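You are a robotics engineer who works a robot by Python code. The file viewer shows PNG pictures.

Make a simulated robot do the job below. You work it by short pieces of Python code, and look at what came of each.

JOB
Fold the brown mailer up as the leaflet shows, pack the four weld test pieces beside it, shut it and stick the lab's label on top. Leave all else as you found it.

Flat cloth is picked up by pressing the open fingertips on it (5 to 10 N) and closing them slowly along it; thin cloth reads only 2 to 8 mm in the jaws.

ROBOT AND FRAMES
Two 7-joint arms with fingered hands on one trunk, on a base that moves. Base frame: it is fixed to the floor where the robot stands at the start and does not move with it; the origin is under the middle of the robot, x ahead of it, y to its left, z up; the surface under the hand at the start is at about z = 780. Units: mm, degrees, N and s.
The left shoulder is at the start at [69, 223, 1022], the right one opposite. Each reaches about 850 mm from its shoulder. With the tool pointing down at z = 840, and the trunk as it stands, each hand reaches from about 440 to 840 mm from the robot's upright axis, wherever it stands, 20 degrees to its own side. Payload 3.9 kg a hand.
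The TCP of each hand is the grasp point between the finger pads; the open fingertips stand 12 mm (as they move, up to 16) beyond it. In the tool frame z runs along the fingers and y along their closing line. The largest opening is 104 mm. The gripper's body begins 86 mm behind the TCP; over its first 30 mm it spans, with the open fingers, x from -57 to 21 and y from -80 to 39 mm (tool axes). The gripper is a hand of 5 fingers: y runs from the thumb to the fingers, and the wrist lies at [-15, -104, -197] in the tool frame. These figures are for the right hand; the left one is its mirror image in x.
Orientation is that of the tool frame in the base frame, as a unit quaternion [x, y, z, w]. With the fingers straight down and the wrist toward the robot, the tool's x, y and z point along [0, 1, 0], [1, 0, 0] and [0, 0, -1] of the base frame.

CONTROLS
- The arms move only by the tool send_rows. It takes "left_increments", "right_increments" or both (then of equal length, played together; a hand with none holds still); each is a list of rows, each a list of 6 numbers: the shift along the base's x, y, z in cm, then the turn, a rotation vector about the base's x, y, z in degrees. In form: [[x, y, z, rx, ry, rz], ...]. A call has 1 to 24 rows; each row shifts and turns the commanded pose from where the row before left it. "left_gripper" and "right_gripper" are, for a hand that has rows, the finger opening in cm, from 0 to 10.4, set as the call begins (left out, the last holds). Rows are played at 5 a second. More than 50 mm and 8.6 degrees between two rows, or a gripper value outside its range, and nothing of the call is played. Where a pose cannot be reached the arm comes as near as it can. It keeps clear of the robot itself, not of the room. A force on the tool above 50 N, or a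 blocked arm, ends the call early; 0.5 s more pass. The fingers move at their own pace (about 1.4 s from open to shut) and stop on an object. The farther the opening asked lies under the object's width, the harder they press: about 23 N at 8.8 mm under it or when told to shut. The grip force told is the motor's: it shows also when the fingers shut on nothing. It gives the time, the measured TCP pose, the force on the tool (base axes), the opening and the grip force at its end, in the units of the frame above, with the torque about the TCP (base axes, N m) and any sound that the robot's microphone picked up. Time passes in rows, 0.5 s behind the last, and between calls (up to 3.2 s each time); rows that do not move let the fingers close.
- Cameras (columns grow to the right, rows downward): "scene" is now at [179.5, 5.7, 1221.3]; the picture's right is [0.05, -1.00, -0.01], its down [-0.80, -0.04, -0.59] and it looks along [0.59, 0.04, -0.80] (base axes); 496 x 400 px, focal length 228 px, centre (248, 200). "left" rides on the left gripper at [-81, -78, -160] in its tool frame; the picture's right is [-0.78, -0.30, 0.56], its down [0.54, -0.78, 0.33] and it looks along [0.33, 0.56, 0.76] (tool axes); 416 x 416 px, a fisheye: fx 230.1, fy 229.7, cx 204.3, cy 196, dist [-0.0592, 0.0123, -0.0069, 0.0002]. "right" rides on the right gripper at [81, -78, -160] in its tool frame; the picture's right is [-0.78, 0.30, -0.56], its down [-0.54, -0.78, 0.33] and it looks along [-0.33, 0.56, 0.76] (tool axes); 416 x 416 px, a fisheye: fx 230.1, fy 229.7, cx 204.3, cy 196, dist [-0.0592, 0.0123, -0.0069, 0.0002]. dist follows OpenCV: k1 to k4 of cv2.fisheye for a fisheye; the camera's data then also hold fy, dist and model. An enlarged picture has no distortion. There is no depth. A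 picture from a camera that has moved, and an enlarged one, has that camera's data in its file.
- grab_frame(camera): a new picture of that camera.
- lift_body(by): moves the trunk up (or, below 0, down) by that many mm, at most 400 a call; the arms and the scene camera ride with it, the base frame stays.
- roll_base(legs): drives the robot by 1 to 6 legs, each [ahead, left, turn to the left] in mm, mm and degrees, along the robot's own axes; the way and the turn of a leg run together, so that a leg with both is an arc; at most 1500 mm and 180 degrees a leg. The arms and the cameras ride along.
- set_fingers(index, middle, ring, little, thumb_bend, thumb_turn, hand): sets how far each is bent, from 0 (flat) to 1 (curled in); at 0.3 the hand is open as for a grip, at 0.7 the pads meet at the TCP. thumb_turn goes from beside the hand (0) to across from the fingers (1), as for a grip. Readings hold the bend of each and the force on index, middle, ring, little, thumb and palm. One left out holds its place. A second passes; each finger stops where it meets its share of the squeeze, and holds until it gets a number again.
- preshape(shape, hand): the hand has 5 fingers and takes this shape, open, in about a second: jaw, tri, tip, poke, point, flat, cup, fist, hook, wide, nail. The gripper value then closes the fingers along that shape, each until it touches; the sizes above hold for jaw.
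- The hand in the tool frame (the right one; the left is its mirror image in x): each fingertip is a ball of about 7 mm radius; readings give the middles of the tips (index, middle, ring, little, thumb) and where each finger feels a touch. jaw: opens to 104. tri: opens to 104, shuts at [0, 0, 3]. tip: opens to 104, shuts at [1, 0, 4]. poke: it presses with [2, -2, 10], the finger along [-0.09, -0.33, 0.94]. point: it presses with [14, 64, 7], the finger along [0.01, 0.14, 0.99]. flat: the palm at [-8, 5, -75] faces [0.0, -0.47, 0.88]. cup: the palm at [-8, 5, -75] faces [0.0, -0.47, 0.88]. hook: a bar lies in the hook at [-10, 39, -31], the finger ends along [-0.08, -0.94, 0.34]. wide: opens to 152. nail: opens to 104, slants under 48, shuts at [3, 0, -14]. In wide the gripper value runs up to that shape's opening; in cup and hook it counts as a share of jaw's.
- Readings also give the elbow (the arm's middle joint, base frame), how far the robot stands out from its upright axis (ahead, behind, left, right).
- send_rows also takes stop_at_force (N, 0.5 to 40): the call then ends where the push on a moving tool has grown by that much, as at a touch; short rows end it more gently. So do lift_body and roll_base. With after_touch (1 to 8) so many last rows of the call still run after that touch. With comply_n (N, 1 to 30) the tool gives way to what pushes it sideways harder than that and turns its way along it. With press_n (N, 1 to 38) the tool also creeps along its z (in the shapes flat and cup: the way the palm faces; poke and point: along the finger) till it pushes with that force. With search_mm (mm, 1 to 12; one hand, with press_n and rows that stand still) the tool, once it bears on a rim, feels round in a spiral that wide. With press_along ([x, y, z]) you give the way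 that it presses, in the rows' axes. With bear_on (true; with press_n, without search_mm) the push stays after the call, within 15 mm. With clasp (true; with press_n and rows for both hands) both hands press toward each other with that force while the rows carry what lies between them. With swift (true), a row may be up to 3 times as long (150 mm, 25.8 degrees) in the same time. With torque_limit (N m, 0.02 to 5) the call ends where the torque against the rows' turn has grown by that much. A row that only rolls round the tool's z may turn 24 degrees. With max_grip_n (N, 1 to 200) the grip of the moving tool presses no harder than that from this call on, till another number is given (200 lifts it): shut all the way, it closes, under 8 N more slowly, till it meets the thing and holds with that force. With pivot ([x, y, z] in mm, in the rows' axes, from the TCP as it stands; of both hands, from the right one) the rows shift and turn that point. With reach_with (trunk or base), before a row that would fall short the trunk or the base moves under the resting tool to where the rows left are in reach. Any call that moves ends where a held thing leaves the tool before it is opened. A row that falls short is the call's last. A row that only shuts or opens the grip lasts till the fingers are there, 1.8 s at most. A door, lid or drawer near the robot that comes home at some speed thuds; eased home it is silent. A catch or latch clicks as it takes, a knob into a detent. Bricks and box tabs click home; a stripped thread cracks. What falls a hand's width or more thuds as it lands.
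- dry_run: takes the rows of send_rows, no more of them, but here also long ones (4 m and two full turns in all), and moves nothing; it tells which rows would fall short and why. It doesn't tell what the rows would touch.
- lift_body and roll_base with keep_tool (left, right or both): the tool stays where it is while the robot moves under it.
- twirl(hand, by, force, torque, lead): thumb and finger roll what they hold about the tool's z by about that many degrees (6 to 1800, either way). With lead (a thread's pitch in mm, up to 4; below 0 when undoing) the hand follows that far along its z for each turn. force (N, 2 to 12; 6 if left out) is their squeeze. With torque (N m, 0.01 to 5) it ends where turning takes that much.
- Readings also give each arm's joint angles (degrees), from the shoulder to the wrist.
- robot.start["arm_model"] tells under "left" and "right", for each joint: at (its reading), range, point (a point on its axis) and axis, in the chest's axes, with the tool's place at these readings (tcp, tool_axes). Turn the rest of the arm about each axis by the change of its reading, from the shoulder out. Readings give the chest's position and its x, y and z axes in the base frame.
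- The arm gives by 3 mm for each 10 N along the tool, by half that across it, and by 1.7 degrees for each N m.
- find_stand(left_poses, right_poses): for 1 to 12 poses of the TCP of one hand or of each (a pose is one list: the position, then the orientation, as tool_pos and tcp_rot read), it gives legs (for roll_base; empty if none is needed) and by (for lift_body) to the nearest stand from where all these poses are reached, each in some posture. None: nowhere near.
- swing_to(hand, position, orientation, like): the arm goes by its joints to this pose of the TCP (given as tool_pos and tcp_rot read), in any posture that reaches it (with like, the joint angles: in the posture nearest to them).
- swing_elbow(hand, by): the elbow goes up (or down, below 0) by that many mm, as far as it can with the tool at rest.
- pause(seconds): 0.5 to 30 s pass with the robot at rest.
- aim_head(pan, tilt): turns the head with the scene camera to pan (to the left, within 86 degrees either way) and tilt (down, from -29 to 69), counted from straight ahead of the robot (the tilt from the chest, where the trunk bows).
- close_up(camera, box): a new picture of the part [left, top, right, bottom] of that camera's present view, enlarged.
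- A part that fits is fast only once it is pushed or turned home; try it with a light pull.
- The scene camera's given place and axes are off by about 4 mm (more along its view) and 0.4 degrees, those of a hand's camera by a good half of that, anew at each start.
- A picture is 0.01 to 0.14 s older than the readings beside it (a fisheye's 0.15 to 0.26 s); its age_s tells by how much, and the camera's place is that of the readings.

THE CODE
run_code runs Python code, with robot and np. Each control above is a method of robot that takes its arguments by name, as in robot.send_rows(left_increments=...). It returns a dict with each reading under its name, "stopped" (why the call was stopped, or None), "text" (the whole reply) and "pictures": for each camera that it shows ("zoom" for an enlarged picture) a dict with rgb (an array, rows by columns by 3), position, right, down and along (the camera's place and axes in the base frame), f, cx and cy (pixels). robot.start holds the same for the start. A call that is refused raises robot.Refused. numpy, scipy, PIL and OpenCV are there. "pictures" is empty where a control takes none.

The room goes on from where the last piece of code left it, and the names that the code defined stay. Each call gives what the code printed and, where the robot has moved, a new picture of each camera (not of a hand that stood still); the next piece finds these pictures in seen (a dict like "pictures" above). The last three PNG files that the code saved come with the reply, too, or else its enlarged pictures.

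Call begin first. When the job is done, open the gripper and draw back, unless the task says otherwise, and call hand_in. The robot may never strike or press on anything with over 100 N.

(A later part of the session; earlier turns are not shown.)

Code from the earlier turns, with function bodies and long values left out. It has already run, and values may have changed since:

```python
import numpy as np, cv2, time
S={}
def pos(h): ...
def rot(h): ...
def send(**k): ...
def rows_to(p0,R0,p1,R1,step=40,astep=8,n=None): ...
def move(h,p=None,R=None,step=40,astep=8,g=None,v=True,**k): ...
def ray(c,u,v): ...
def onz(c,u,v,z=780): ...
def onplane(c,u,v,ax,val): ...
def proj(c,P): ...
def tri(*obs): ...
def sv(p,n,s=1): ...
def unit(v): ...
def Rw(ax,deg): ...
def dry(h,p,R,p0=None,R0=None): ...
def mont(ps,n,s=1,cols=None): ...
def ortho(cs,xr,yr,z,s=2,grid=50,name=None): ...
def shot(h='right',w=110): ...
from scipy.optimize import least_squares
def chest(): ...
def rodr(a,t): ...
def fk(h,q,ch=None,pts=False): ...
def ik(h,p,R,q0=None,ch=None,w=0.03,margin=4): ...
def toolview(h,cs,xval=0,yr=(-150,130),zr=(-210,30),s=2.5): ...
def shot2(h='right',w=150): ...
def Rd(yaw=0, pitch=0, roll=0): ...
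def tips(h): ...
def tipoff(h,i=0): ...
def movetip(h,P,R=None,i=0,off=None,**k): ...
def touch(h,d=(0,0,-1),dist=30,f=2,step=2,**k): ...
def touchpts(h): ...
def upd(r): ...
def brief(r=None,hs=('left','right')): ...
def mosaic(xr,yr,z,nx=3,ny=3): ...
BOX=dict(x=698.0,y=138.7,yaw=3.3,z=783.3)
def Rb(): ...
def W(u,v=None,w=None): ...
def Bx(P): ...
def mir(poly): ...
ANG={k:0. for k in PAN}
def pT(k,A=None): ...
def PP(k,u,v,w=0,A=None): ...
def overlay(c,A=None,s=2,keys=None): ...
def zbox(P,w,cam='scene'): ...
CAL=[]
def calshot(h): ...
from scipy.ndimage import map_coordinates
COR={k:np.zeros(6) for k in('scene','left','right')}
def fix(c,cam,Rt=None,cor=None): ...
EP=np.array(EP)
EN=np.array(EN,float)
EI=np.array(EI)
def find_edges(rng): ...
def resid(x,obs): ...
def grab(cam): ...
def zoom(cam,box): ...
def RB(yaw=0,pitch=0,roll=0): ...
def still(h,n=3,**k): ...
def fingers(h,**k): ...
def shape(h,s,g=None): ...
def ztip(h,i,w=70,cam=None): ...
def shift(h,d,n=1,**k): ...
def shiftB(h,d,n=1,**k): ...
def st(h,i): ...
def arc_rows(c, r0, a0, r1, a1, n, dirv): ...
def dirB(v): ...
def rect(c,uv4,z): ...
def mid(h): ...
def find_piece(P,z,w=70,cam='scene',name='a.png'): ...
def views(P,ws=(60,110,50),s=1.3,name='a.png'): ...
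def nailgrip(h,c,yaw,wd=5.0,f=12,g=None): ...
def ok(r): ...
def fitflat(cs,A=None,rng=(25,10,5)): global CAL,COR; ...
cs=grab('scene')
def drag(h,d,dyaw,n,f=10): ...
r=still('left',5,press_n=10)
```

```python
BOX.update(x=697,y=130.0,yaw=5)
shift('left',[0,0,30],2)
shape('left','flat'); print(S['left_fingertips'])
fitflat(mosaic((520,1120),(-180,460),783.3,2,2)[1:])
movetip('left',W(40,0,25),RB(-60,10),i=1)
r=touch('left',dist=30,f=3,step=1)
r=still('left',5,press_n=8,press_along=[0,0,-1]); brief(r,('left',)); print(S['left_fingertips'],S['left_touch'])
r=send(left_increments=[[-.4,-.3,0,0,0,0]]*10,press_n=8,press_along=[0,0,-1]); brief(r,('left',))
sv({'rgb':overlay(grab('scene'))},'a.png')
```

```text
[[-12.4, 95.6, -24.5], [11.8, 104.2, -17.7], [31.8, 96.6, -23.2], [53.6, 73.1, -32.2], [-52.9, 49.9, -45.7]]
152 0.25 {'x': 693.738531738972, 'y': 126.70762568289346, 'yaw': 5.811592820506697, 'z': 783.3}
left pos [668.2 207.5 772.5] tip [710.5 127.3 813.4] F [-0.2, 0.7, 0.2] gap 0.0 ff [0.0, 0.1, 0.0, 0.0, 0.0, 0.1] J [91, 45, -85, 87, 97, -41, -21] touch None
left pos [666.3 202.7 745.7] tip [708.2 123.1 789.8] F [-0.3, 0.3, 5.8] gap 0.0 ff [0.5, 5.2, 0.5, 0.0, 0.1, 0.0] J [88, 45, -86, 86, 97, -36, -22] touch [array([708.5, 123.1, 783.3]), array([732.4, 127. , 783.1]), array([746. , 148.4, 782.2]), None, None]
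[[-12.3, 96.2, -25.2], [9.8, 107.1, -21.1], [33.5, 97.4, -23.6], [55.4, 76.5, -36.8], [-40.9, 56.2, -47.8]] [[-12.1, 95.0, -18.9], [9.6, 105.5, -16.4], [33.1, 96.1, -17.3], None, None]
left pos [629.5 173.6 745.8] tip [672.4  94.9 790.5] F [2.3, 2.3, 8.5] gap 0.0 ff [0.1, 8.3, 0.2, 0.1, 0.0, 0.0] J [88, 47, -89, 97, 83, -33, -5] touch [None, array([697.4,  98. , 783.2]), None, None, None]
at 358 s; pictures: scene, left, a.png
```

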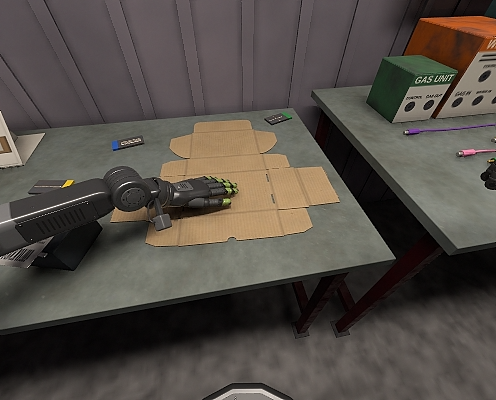

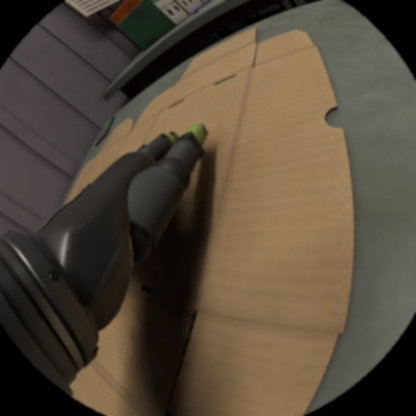

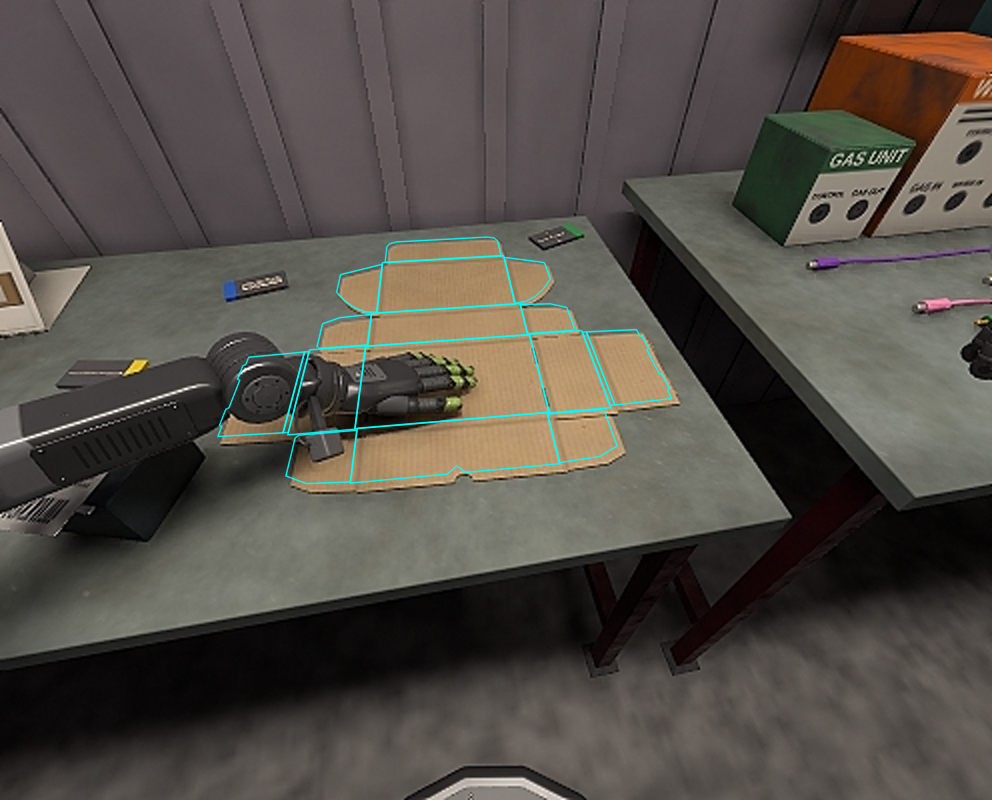

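```python
shift('left',[0,0,60],3)
shape('left','poke'); shape('right','poke')
move('left',[700,400,930],Rd(-45),v=False)
BOX.update(x=684,y=121.0,yaw=6.5)
fitflat(mosaic((520,1120),(-180,460),783.3,2,2)[1:])
movetip('left',W(94,210,60),RB(-45),v=False); movetip('right',W(94,-210,120),RB(45),v=False); movetip('right',W(94,-210,60),RB(45),v=False)
for h,s in(('left',1),('right',-1)):
    movetip(h,W(92,s*207,14),RB(-45*s),v=False); touch(h,dist=16,f=2,step=1); st(h,0)
mont([zbox(W(90,200,0),60),zbox(W(90,-200,0),60)],'a.png',1.5)
```

```text
163 0.25 {'x': 677.5047834422178, 'y': 118.079753091586, 'yaw': 6.010202807901155, 'z': 783.3}
tip [ 93.5 205.8   4.5] F [-0.5 -0.6  0.7] ff [1.5, 0.1, 0.0, 0.1, 0.0, 0.0] touch rel [-0.5 -4.1 -8. ]
tip [  90.9 -208.6    5.3] F [-0.4  0.4  0.5] ff [0.0, 0.0, 0.1, 0.0, 0.0, 0.1] touch rel None
at 378 s; pictures: scene, right, left, a.png
```

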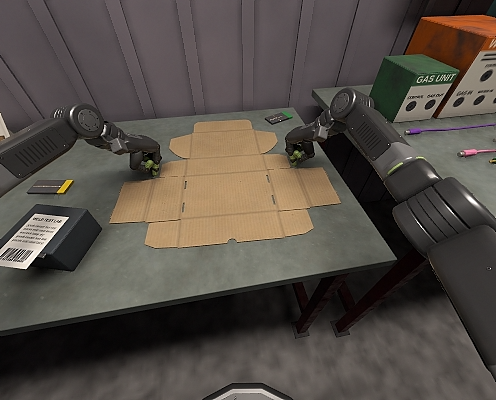

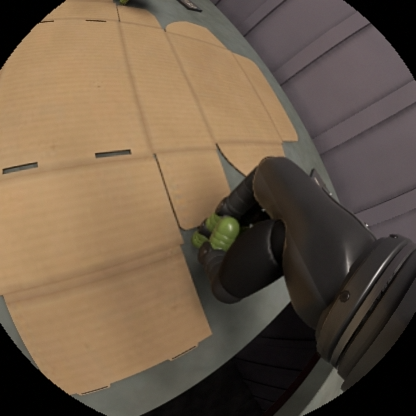

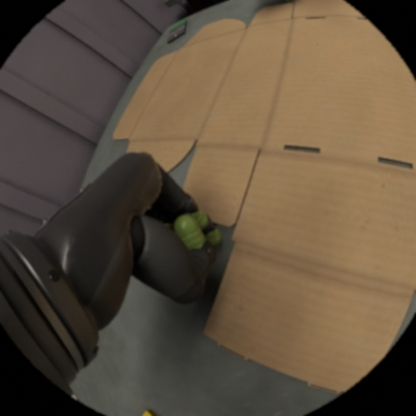

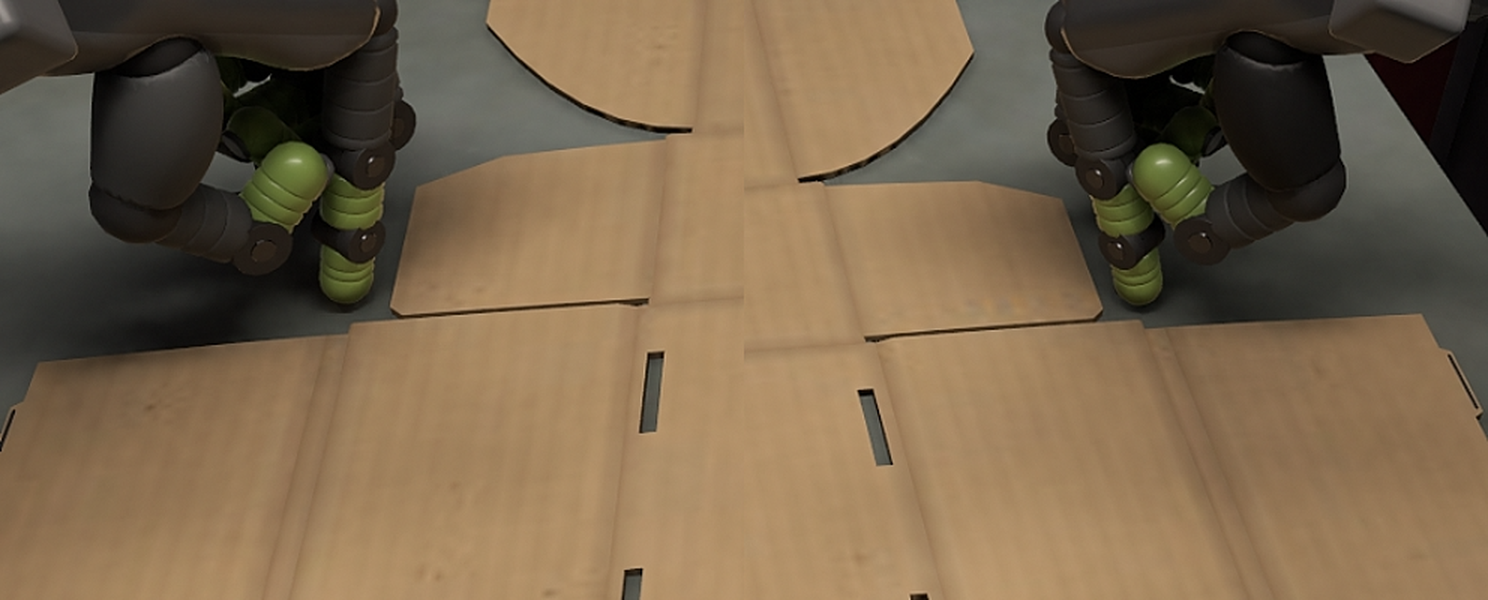

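```python
def both(dl,dr,n,**k):
    f=lambda d:[[float(x) for x in np.r_[np.array(d[:3])/10/n,np.array(d[3:] if len(d)>3 else [0,0,0])/n]]]*n
    return send(left_increments=f(dl),right_increments=f(dr),**k)
def pushto(x,y,yaw,n,cl=(86,201),cr=(86,-202),f=2):
    BOX.update(x=x,y=y,yaw=yaw)
    dl=W(*cl,0)-tips('left')[0]; dr=W(*cr,0)-tips('right')[0]; dl[2]=dr[2]=0
    r=both(dl,dr,n,press_n=f); brief(r)
pushto(BOX['x'],BOX['y'],BOX['yaw'],3)
pushto(617,72,8,14)
sv({'rgb':overlay(grab('scene'))},'a.png')
```

```text
left pos [742.1 327.8 791.4] tip [741.2 326.6 788.2] F [1.0, -0.1, 3.1] gap 0.0 ff [2.7, 0.0, 0.0, 0.0, 0.1, 0.1] J [96, 41, -85, 62, 99, -54, -23] touch [array([741.3, 321.9, 779.7]), None, None, None, None]
right pos [786.6 -74.7 789.6] tip [784.3 -74.3 786.9] F [-0.4, 0.0, 3.5] gap 0.0 ff [2.8, 0.1, 0.0, 0.0, 0.1, 0.0] J [89, 15, -52, 36, 77, -69, -39] touch [array([784.8, -68.5, 779. ]), None, None, None, None]
left pos [676.  283.8 793.5] tip [676.2 282.3 790.7] F [0.5, 0.8, 2.9] gap 0.0 ff [5.9, 0.0, 0.1, 0.0, 0.0, 0.1] J [97, 49, -88, 86, 88, -51, -3] touch [array([677.1, 278.7, 783.7]), None, None, None, None]
right pos [ 731.2 -116.1  792.7] tip [ 731.3 -113.5  788.6] F [0.4, 1.0, 1.9] gap 0.0 ff [2.6, 0.0, 0.1, 0.0, 0.0, 0.0] J [81, 30, -50, 63, 77, -72, -29] touch [array([ 730.2, -113.2,  782.8]), None, None, None, None]
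at 382 s; pictures: scene, right, left, a.png
```

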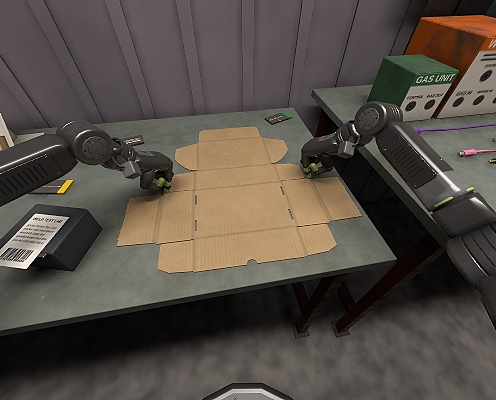

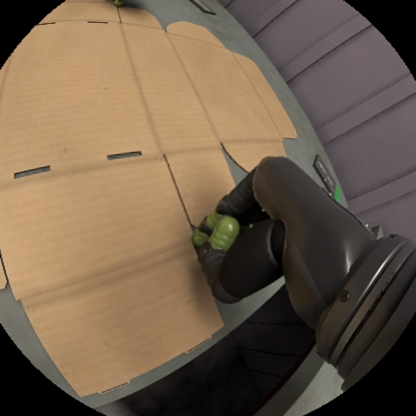

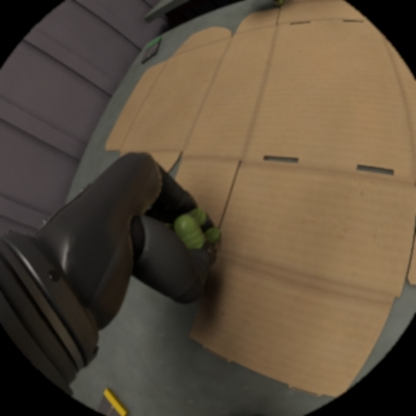

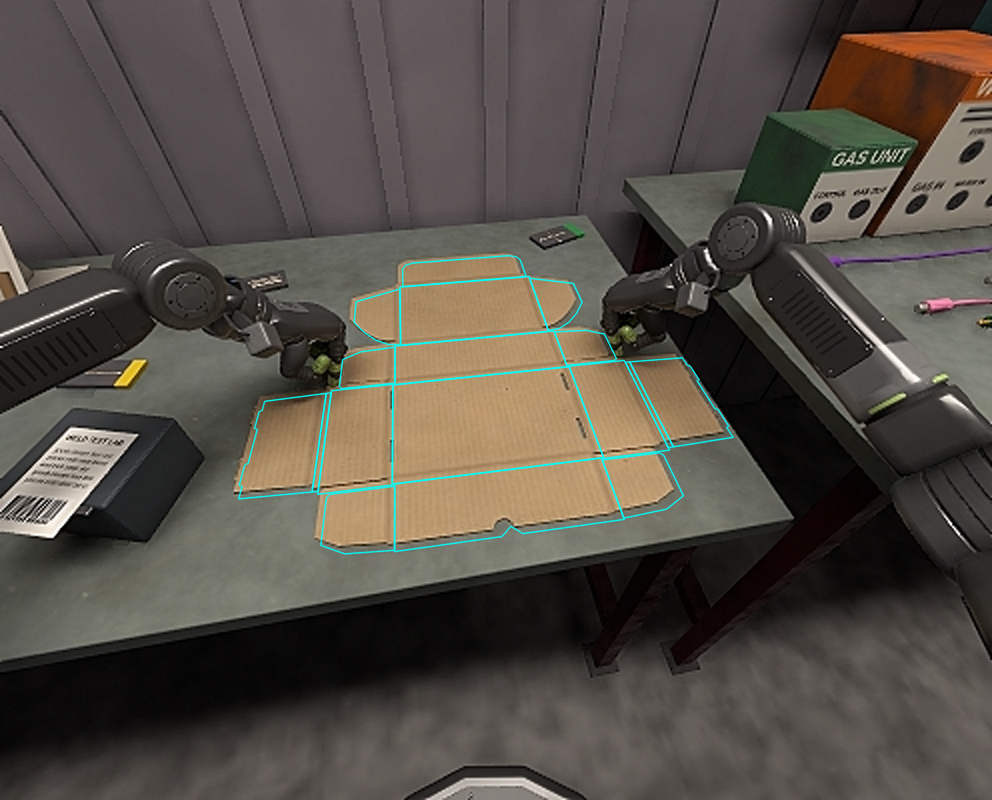

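```python
both([*Rb().apply([14,10,0])[:2],3],[*Rb().apply([14,-5,0])[:2],3],3)
fitflat(mosaic((440,1050),(-240,380),783.3,2,2)[1:])
pushto(BOX['x'],BOX['y'],BOX['yaw'],5,(92,207),(92,-207),f=7)
pushto(BOX['x'],BOX['y'],BOX['yaw'],3,f=7)
pushto(555,25,9.9,16,f=7)
sv({'rgb':overlay(grab('scene'))},'a.png')
```

```text
145 0.25 {'x': 624.0239733479029, 'y': 79.59519767141492, 'yaw': 8.031714890579542, 'z': 783.3}
left pos [687.5 300.2 790.5] tip [684.2 298.9 788.8] F [0.3, -1.1, 6.7] gap 0.0 ff [6.3, 0.0, 0.0, 0.1, 0.0, 0.1] J [96, 49, -86, 82, 91, -51, -8] touch [array([686.7, 294.1, 781.1]), None, None, None, None]
right pos [ 747.3 -118.   790.6] tip [ 744.3 -116.6  787. ] F [3.1, -1.6, 8.8] gap 0.0 ff [8.4, 0.1, 0.0, 0.0, 0.0, 0.1] J [82, 27, -50, 57, 77, -71, -33] touch [array([ 744.7, -113. ,  779.3]), None, None, None, None]
left pos [684.5 295.1 789.4] tip [682.3 294.2 786. ] F [0.2, 1.4, 7.8] gap 0.0 ff [7.7, 0.1, 0.0, 0.0, 0.0, 0.1] J [96, 49, -86, 83, 89, -51, -6] touch [array([684.5, 289.6, 779.8]), None, None, None, None]
right pos [ 737.9 -109.7  791.4] tip [ 736.8 -109.   788.9] F [1.9, -3.0, 8.2] gap 0.0 ff [8.5, 0.0, 0.0, 0.0, 0.0, 0.0] J [81, 28, -50, 60, 76, -71, -30] touch [array([ 736.1, -104.2,  780.6]), None, None, None, None]
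left pos [608.6 241.4 791. ] tip [607.8 238.9 787.2] F [1.5, 8.1, 10.6] gap 0.0 ff [13.8, 0.2, 0.0, 0.1, 0.1, 0.1] J [96, 53, -88, 105, 75, -52, 16] touch [array([610.1, 233.4, 781.4]), None, None, None, None]
right pos [ 677.  -158.5  791.2] tip [ 675.8 -156.1  788. ] F [2.3, -4.2, 7.1] gap 0.0 ff [9.6, 0.1, 0.0, 0.1, 0.0, 0.0] J [73, 42, -47, 79, 79, -73, -25] touch [array([ 676.2, -151.9,  782.3]), None, None, None, None]
at 391 s; pictures: scene, right, left, a.png
```

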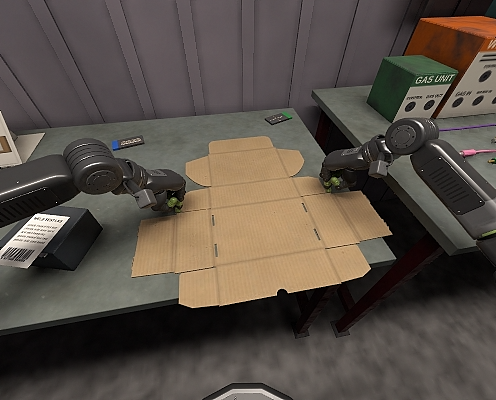

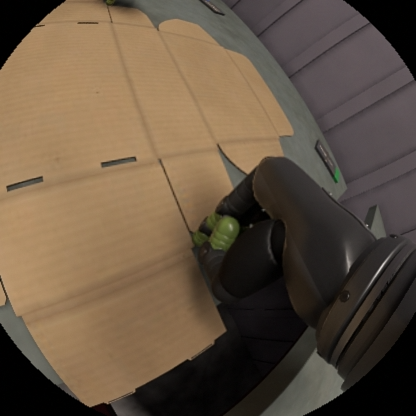

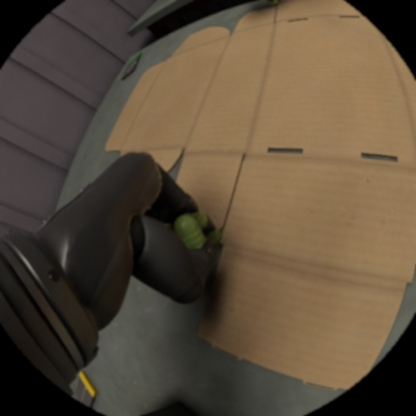

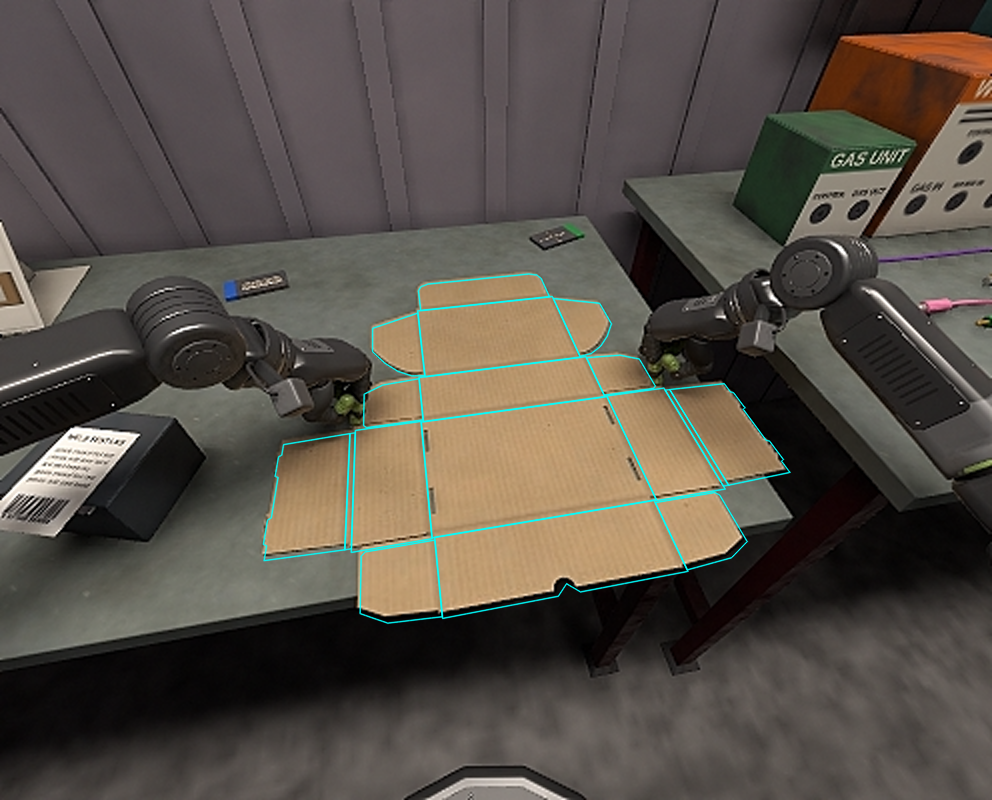

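```python
both([*Rb().apply([6,8,0])[:2],3],[*Rb().apply([6,-5,0])[:2],3],2)
both([0,0,130],[0,0,130],5)
def goto(x,y,hd,**k):
    x0,y0,h0=S['robot x, y, heading']; d=Rw([0,0,1],-h0).apply([x-x0,y-y0,0]); legs=[]
    if np.hypot(d[0],d[1])>3: legs.append([float(d[0]),float(d[1]),0])
    if abs(hd-h0)>.7: legs.append([0,0,float(hd-h0)])
    if not legs: return
    r=upd(robot.roll_base(legs=legs,**k)); brief(r,()); print('base',S['robot x, y, heading']); return r
goto(-60,-75,10)
brief()
upd(robot.aim_head(pan=0,tilt=30))
fitflat(mosaic((400,1000),(-280,330),783.3,2,2)[1:],A=[3,4,6,7,8,9,10,5])
sv({'rgb':overlay(grab('scene'))},'a.png')
```

```text
base [-59.0, -72.0, 10.1]
left pos [462.3 196.9 917.4] tip [462.1 194.5 914.7] F [0.0, -0.4, 0.4] gap 0.0 ff [0.0, 0.1, 0.0, 0.0, 0.0, 0.0] J [107, 52, -80, 102, 88, -67, 12] touch None
right pos [ 602.7 -192.6  919.9] tip [ 601.4 -190.8  916.6] F [1.1, -0.2, 0.9] gap 0.0 ff [0.0, 0.0, 0.0, 0.0, 0.0, 0.0] J [88, 38, -44, 74, 82, -87, -22] touch None
122 0.24 {'x': 559.2171839364878, 'y': 27.475343427735137, 'yaw': 9.72706932133166, 'z': 783.3}
at 397 s; pictures: scene, right, left, a.png
```

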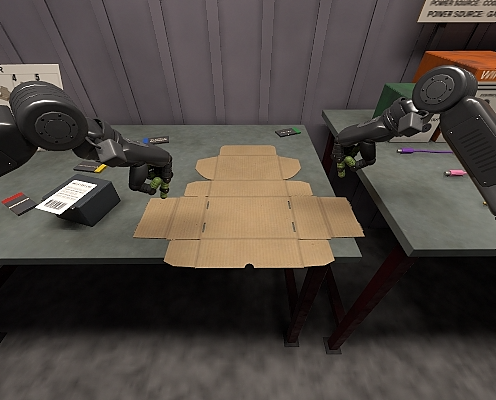

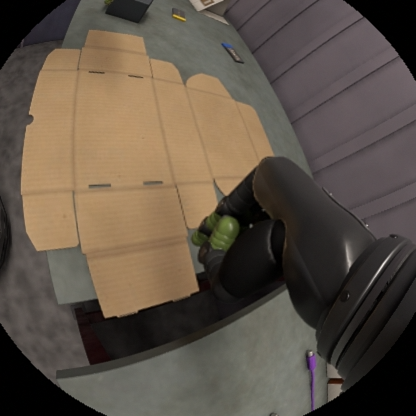

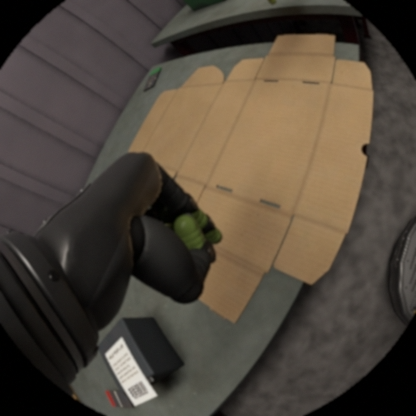

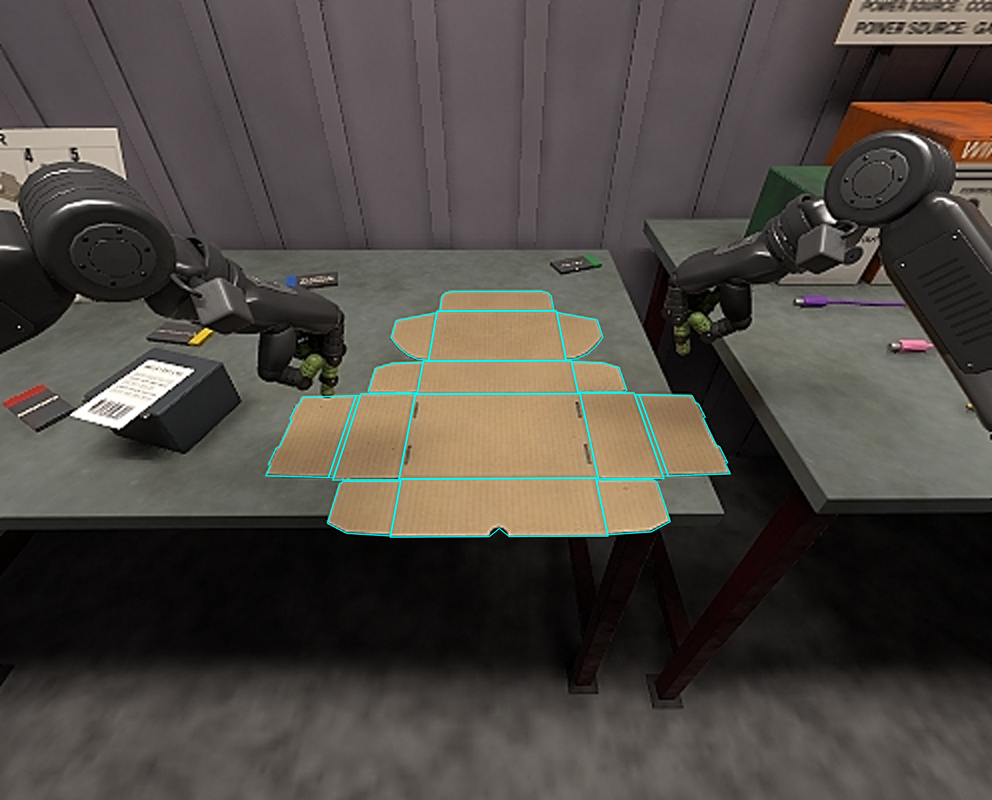

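```python
def hold(h,u,v,yaw,f=28,g=14.0,z0=60,pitch=0):
    off=(tipoff(h,1)+tipoff(h,4))/2
    movetip(h,W(u,v,z0),RB(yaw,pitch),off=off,v=False)
    ok(movetip(h,W(u,v,16),RB(yaw,pitch),off=off,v=False,step=20))
    touch(h,dist=20,f=3,step=1.5)
    r=still(h,8,press_n=f,bear_on=True,press_along=[0,0,-1]); brief(r,(h,))
shape('left','wide',14.0)
hold('left',-5,35,-90,z0=120)
shape('right','nail',4.5); fingers('right',index=1.0); fingers('right',index=1.0)
print(ik('right',W(-146,-55,-14)-RB(5,25).apply(tipoff('right',4)),RB(5,25)))
movetip('right',W(-190,-70,100),RB(5,25),i=4)
ok(movetip('right',W(-180,-55,-15),RB(5,25),i=4,step=20))
ok(movetip('right',W(-146,-55,-15),RB(5,25),i=4,step=6,stop_at_force=4)); st('right',4)
```

```text
left pos [542.3  59.2 778.4] tip [548.9 -16.5 788.4] F [-2.9, 2.7, 29.2] gap 143.5 ff [5.4, 9.8, 0.0, 0.0, 13.2, 0.0] J [91, 18, -76, 58, 105, -70, -57] touch [array([548.3, -18.3, 782.4]), array([564.2, -20. , 782.7]), None, None, array([528. , 137.4, 782.7])]
(array([ 41.3,  22.2, -50.1, 125.4,  -9.5, -85.2,  50.6]), 0.0)
right pos [414.8 -64.3 881.9] tip [385.3 -67.3 931.7] F [0.2, 0.9, 0.2] gap 34.8 ff [0.1, 0.0, 0.0, 0.0, 0.1, 0.1] J [70, 29, -59, 140, 13, -108, 66] touch None
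right pos [422.6 -50.2 768.2] tip [393.  -53.1 817.9] F [0.8, 0.2, -0.5] gap 34.8 ff [0.0, 0.1, 0.0, 0.0, 0.0, 0.1] J [58, 32, -72, 132, -5, -92, 72] touch None
right pos [458.  -44.8 767.2] tip [428.5 -47.8 817. ] F [0.2, -0.2, -0.6] gap 34.8 ff [0.1, 0.1, 0.0, 0.0, 0.2, 0.1] J [60, 32, -71, 126, -2, -87, 71] touch None
tip [-145.   -56.1  -15.3] F [ 0.2 -0.2 -0.6] ff [0.1, 0.1, 0.0, 0.0, 0.2, 0.1] touch rel None
at 420 s; pictures: scene, right, left
```

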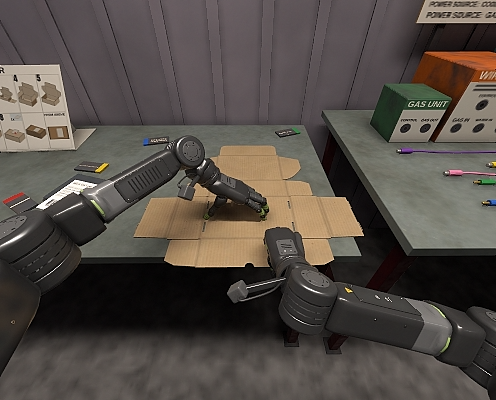

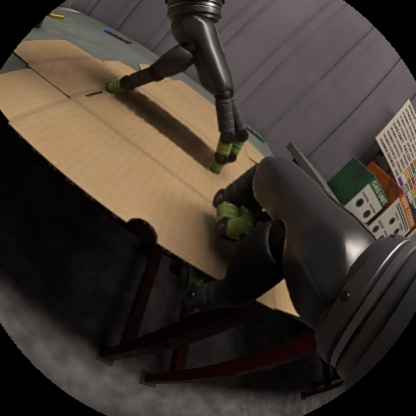

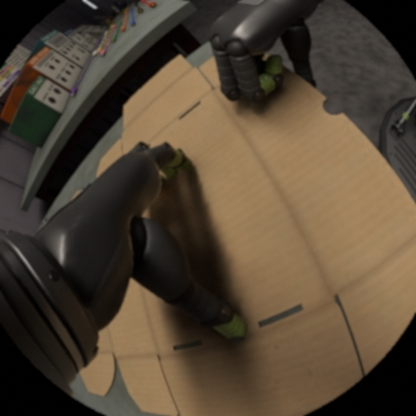

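```python
def path(h,pts,Rs=None,off=None,i=0,**k):
    # pts: world points for the tip; Rs: orientations
    if off is None: off=tipoff(h,i)
    p0=pos(h);R0=rot(h);rows=[]
    for j,P in enumerate(pts):
        R1=R0 if Rs is None else Rs[j]; p1=np.array(P)-R1.apply(off)
        rows+=rows_to(p0,R0,p1,R1,step=40,astep=8); p0,R0=p1,R1
    while rows:
        r=send(**{h+'_increments':[[float(x) for x in q] for q in rows[:24]]},**k); rows=rows[24:]
        if r.get('stopped'): brief(r,()); break
    return r
Z=np.array([0,0,1.])
def arcP(hp,dv,r,a,off=10):
    a=np.radians(a); dv=np.array(dv,float)
    return W(np.array(hp,float)+r*(np.cos(a)*dv+np.sin(a)*Z)-off*(-np.sin(a)*dv+np.cos(a)*Z))
def arcinfo(h,i,hp,dv,off=10):
    q=Bx(tips(h)[i])-hp; x,z=q@np.array(dv,float),q[2]; rr=np.hypot(x,z); a=np.degrees(np.arctan2(z,x)+np.arcsin(off/rr))
    F=Rb().inv().apply(S[h+'_force']); M=-(x*F[2]-z*(F@np.array(dv,float)))
    print('ang %.1f r %.1f M %.0f Nmm'%(a,np.sqrt(rr*rr-off*off),M),'F',F.round(1),'ff',S[h+'_finger forces']); return a
HF=np.array([-79.6,-55,-1.]); DF=(-1,0,0)
for a0,a1 in((0,10),(10,20),(20,30),(30,45),(45,60)):
    ok(path('right',[arcP(HF,DF,66,a) for a in np.linspace(a0,a1,5)[1:]],i=4)); upd(robot.pause(seconds=.5)); ANG['F']=arcinfo('right',4,HF,DF)
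brief(None,('left',))
mont([overlay(zbox(W(0,0,0),200)),overlay(grab('left'))],'a.png')
```

```text
ang 10.2 r 66.2 M 138 Nmm F [ 1.2 -0.4 -2.1] ff [0.0, 0.0, 0.0, 0.0, 2.4, 0.0]
ang 18.3 r 64.9 M 313 Nmm F [-0.9  1.  -4.7] ff [0.1, 0.0, 0.0, 0.1, 4.3, 0.0]
ang 27.8 r 64.5 M 344 Nmm F [-0.2  0.5 -5.5] ff [0.1, 0.0, 0.1, 0.0, 4.8, 0.0]
ang 45.5 r 68.0 M 304 Nmm F [-1.   0.1 -4.8] ff [0.0, 0.1, 0.0, 0.1, 4.2, 0.0]
ang 59.0 r 68.7 M 321 Nmm F [-2.5  0.6 -4.2] ff [0.1, 0.0, 0.0, 0.0, 4.0, 0.1]
left pos [542.1  59.6 778.5] tip [549.  -16.1 788.3] F [-1.2, 2.3, 27.1] gap 143.6 ff [5.2, 8.3, 0.1, 0.0, 13.6, 0.0] J [91, 18, -76, 58, 105, -70, -56] touch [array([548.6, -18.5, 782.7]), array([564.7, -20.7, 783.4]), None, None, array([528.3, 136.1, 783.9])]
at 429 s; pictures: scene, right, a.png
```

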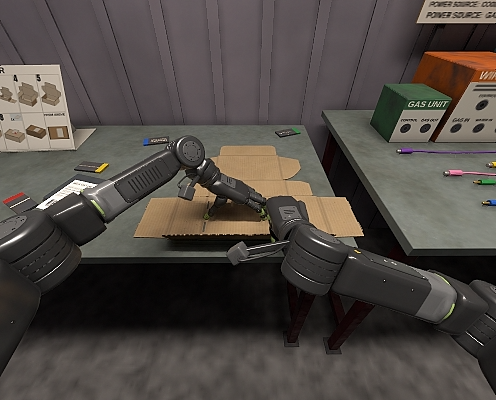

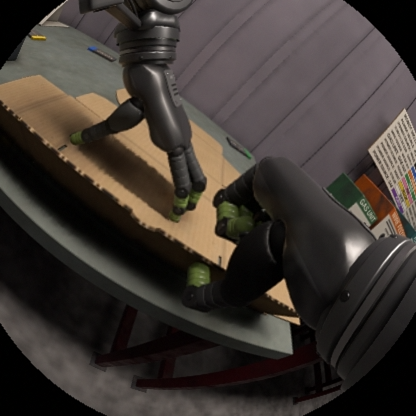

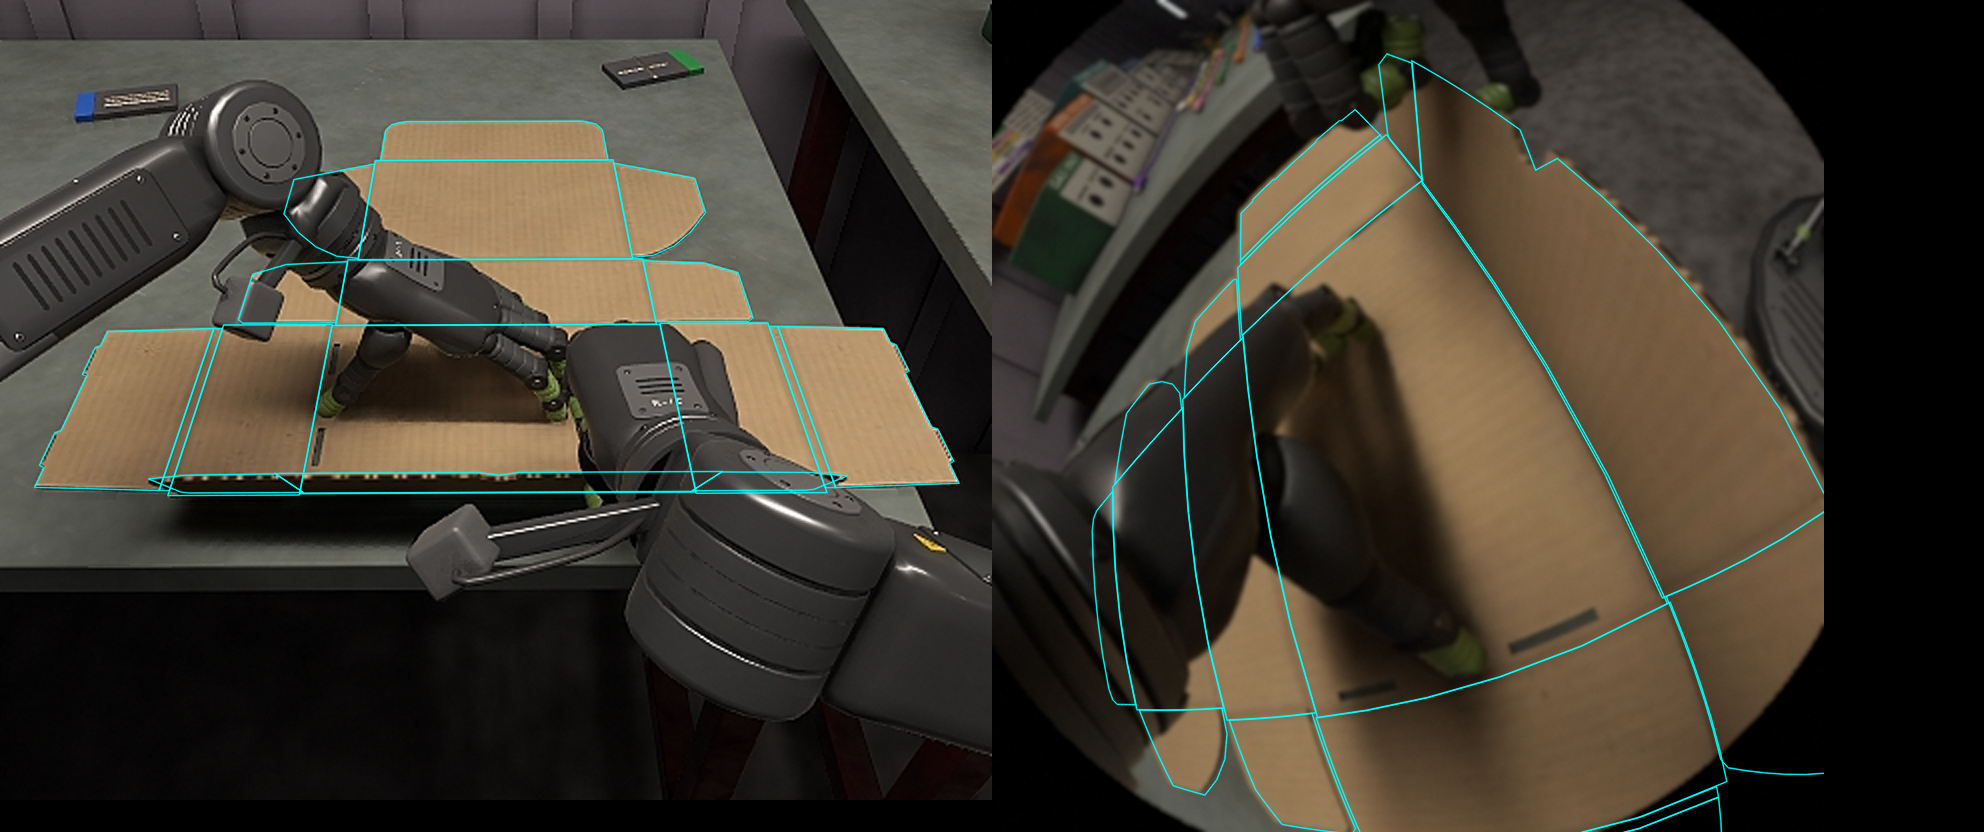

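```python
for a0,a1 in((60,75),(75,90),(90,105)):
    ok(path('right',[arcP(HF,DF,66,a) for a in np.linspace(a0,a1,5)[1:]],i=4)); upd(robot.pause(seconds=.5)); ANG['F']=arcinfo('right',4,HF,DF)
i1=overlay(grab('left'))
for a0,a1 in((105,95),(95,85),(85,75),(75,65),(65,50)):
    ok(path('right',[arcP(HF,DF,66,a) for a in np.linspace(a0,a1,3)[1:]],i=4)); upd(robot.pause(seconds=.5)); a=arcinfo('right',4,HF,DF)
    if S['right_finger forces'][4]>.3: ANG['F']=a
mont([i1,overlay(grab('left'))],'a.png')
```

```text
ang 75.0 r 65.1 M 227 Nmm F [-2.8 -0.3 -2.2] ff [0.0, 0.0, 0.0, 0.0, 4.0, 0.1]
ang 90.5 r 67.1 M 277 Nmm F [-3.8  0.1 -2.1] ff [0.0, 0.1, 0.0, 0.0, 3.5, 0.1]
ang 105.4 r 67.7 M 229 Nmm F [-3.5 -0.6 -0.7] ff [0.0, 0.0, 0.0, 0.0, 3.3, 0.0]
ang 94.8 r 66.4 M 96 Nmm F [-1.5 -0.8  0.3] ff [0.0, 0.0, 0.0, 0.0, 1.8, 0.1]
ang 85.8 r 66.3 M 46 Nmm F [-0.9  0.2  0.8] ff [0.0, 0.1, 0.0, 0.0, 1.6, 0.0]
ang 75.5 r 66.5 M 50 Nmm F [-1.1 -0.3  0.6] ff [0.1, 0.1, 0.0, 0.0, 0.7, 0.0]
ang 64.5 r 64.9 M 33 Nmm F [-0.7  0.2  0.1] ff [0.1, 0.0, 0.0, 0.0, 0.0, 0.1]
ang 49.6 r 66.4 M -71 Nmm F [0.5 0.3 1. ] ff [0.0, 0.1, 0.9, 0.1, 0.0, 0.0]
at 440 s; pictures: scene, right, a.png
```

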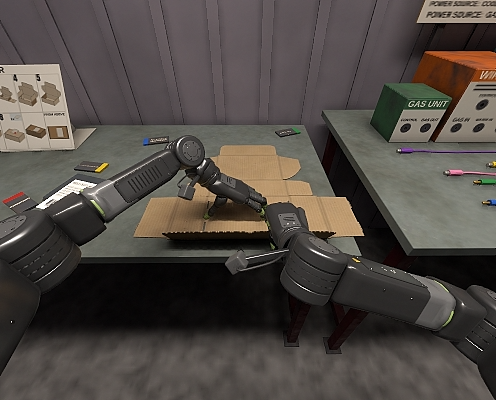

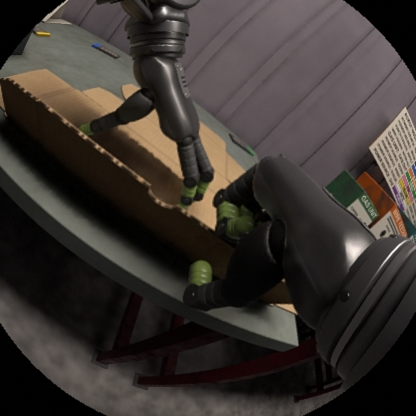

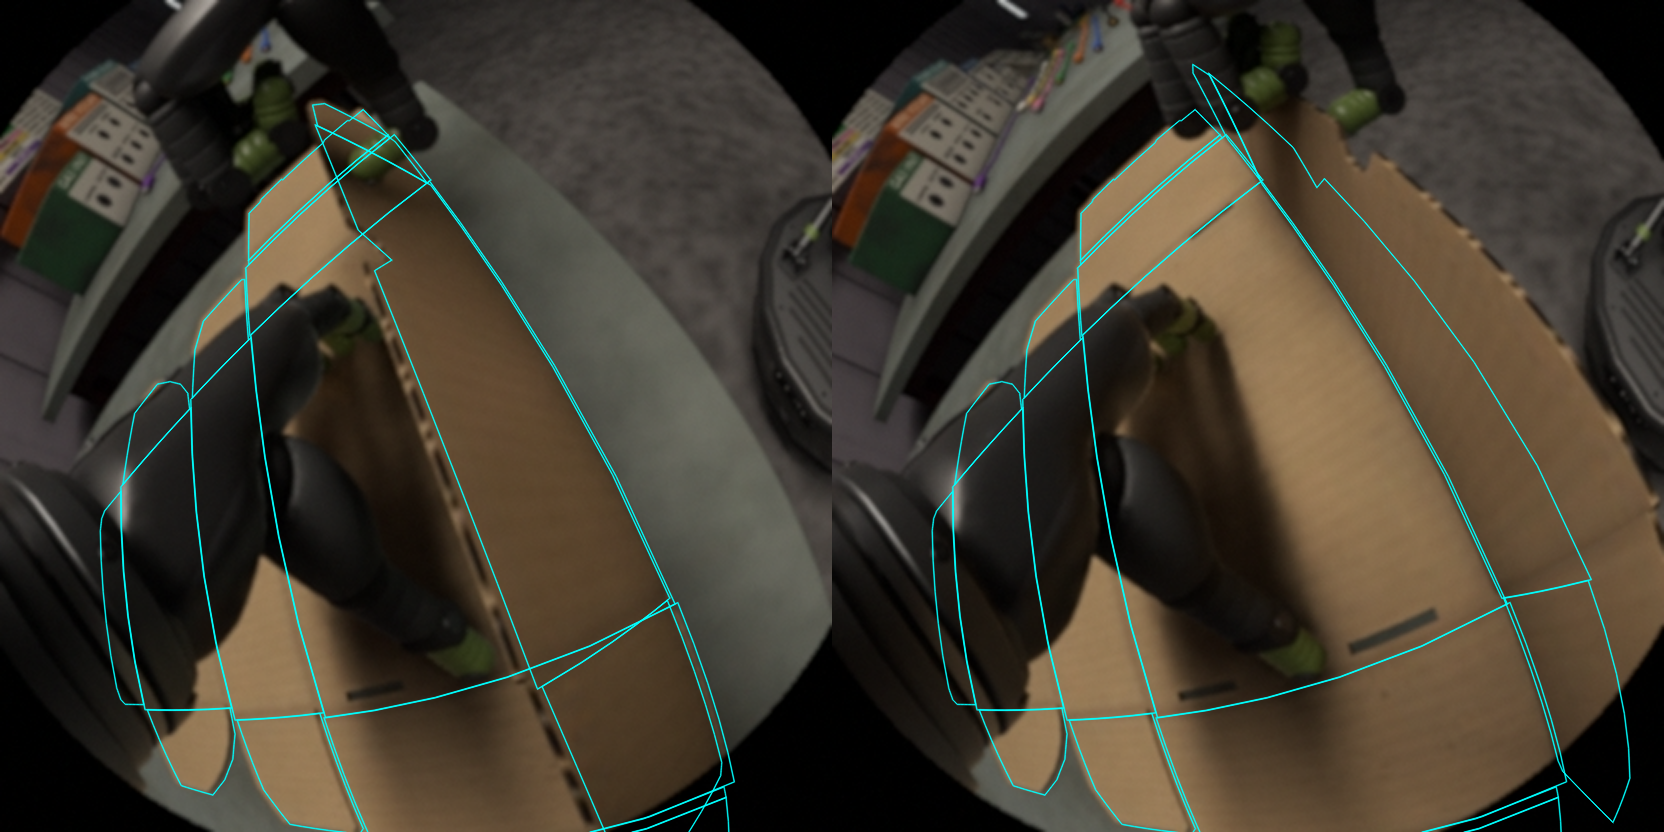

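```python
HF=np.array([-79.6,-75,-1.])
ok(path('right',[arcP(HF,DF,68,62)],i=4,Rs=[RB(5,30)])); arcinfo('right',4,HF,DF)
shift('left',[0,0,14],2)
hold('left',45,35,-90,f=20,z0=20)
for a0,a1 in((62,100),(100,120),(120,130),(130,140)):
    ok(path('right',[arcP(HF,DF,66,a) for a in np.linspace(a0,a1,6)[1:]],i=4)); upd(robot.pause(seconds=.5)); ANG['F']=arcinfo('right',4,HF,DF)
i1=overlay(grab('left'))
for a0,a1 in((140,125),(125,110),(110,100),(100,90),(90,82)):
    ok(path('right',[arcP(HF,DF,68,a) for a in np.linspace(a0,a1,3)[1:]],i=4)); upd(robot.pause(seconds=.5)); a=arcinfo('right',4,HF,DF)
    if S['right_finger forces'][4]>.3: ANG['F']=a
ANG['F']=90
mont([i1,overlay(grab('left'))],'a.png')
```

```text
ang 62.5 r 68.5 M -27 Nmm F [-0.   0.4  0.7] ff [0.0, 0.0, 0.1, 0.0, 0.2, 0.0]
left pos [592.4  68.9 779.7] tip [598.9  -7.5 790.8] F [-0.9, 4.5, 22.3] gap 141.0 ff [0.0, 14.6, 0.0, 0.0, 7.1, 0.0] J [93, 4, -71, 28, 106, -77, -73] touch [None, array([613.9, -10.2, 783.5]), None, None, array([579.3, 146.3, 781.8])]
ang 99.9 r 65.9 M 98 Nmm F [-1.5  0.2 -1.3] ff [0.0, 0.1, 0.0, 0.1, 2.5, 0.0]
ang 119.5 r 68.0 M 259 Nmm F [-4.   0.7  0. ] ff [0.1, 0.0, 0.1, 0.0, 3.3, 0.0]
ang 129.3 r 65.5 M 227 Nmm F [-3.4 -1.1  0.9] ff [0.0, 0.0, 0.1, 0.1, 3.6, 0.0]
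ang 138.5 r 67.0 M 417 Nmm F [-4.3 -0.6  4.5] ff [0.0, 0.0, 0.0, 0.0, 6.4, 0.1]
ang 126.2 r 66.0 M 86 Nmm F [-1.1  0.4  0.6] ff [0.0, 0.0, 0.0, 0.0, 1.8, 0.0]
ang 111.3 r 68.0 M 21 Nmm F [-0.3  0.1  0.1] ff [0.0, 0.0, 0.1, 0.1, 0.8, 0.1]
ang 99.2 r 66.8 M -4 Nmm F [ 0.  -0.3 -0.7] ff [0.1, 0.0, 0.1, 0.0, 0.0, 0.0]
ang 90.3 r 69.7 M 36 Nmm F [-0.5 -0.5 -0.2] ff [0.0, 0.0, 0.1, 0.0, 0.0, 0.1]
ang 81.8 r 67.4 M -13 Nmm F [-0.  -1.2  0.7] ff [0.0, 0.1, 0.1, 0.0, 0.1, 0.1]
at 463 s; pictures: scene, right, left, a.png
```

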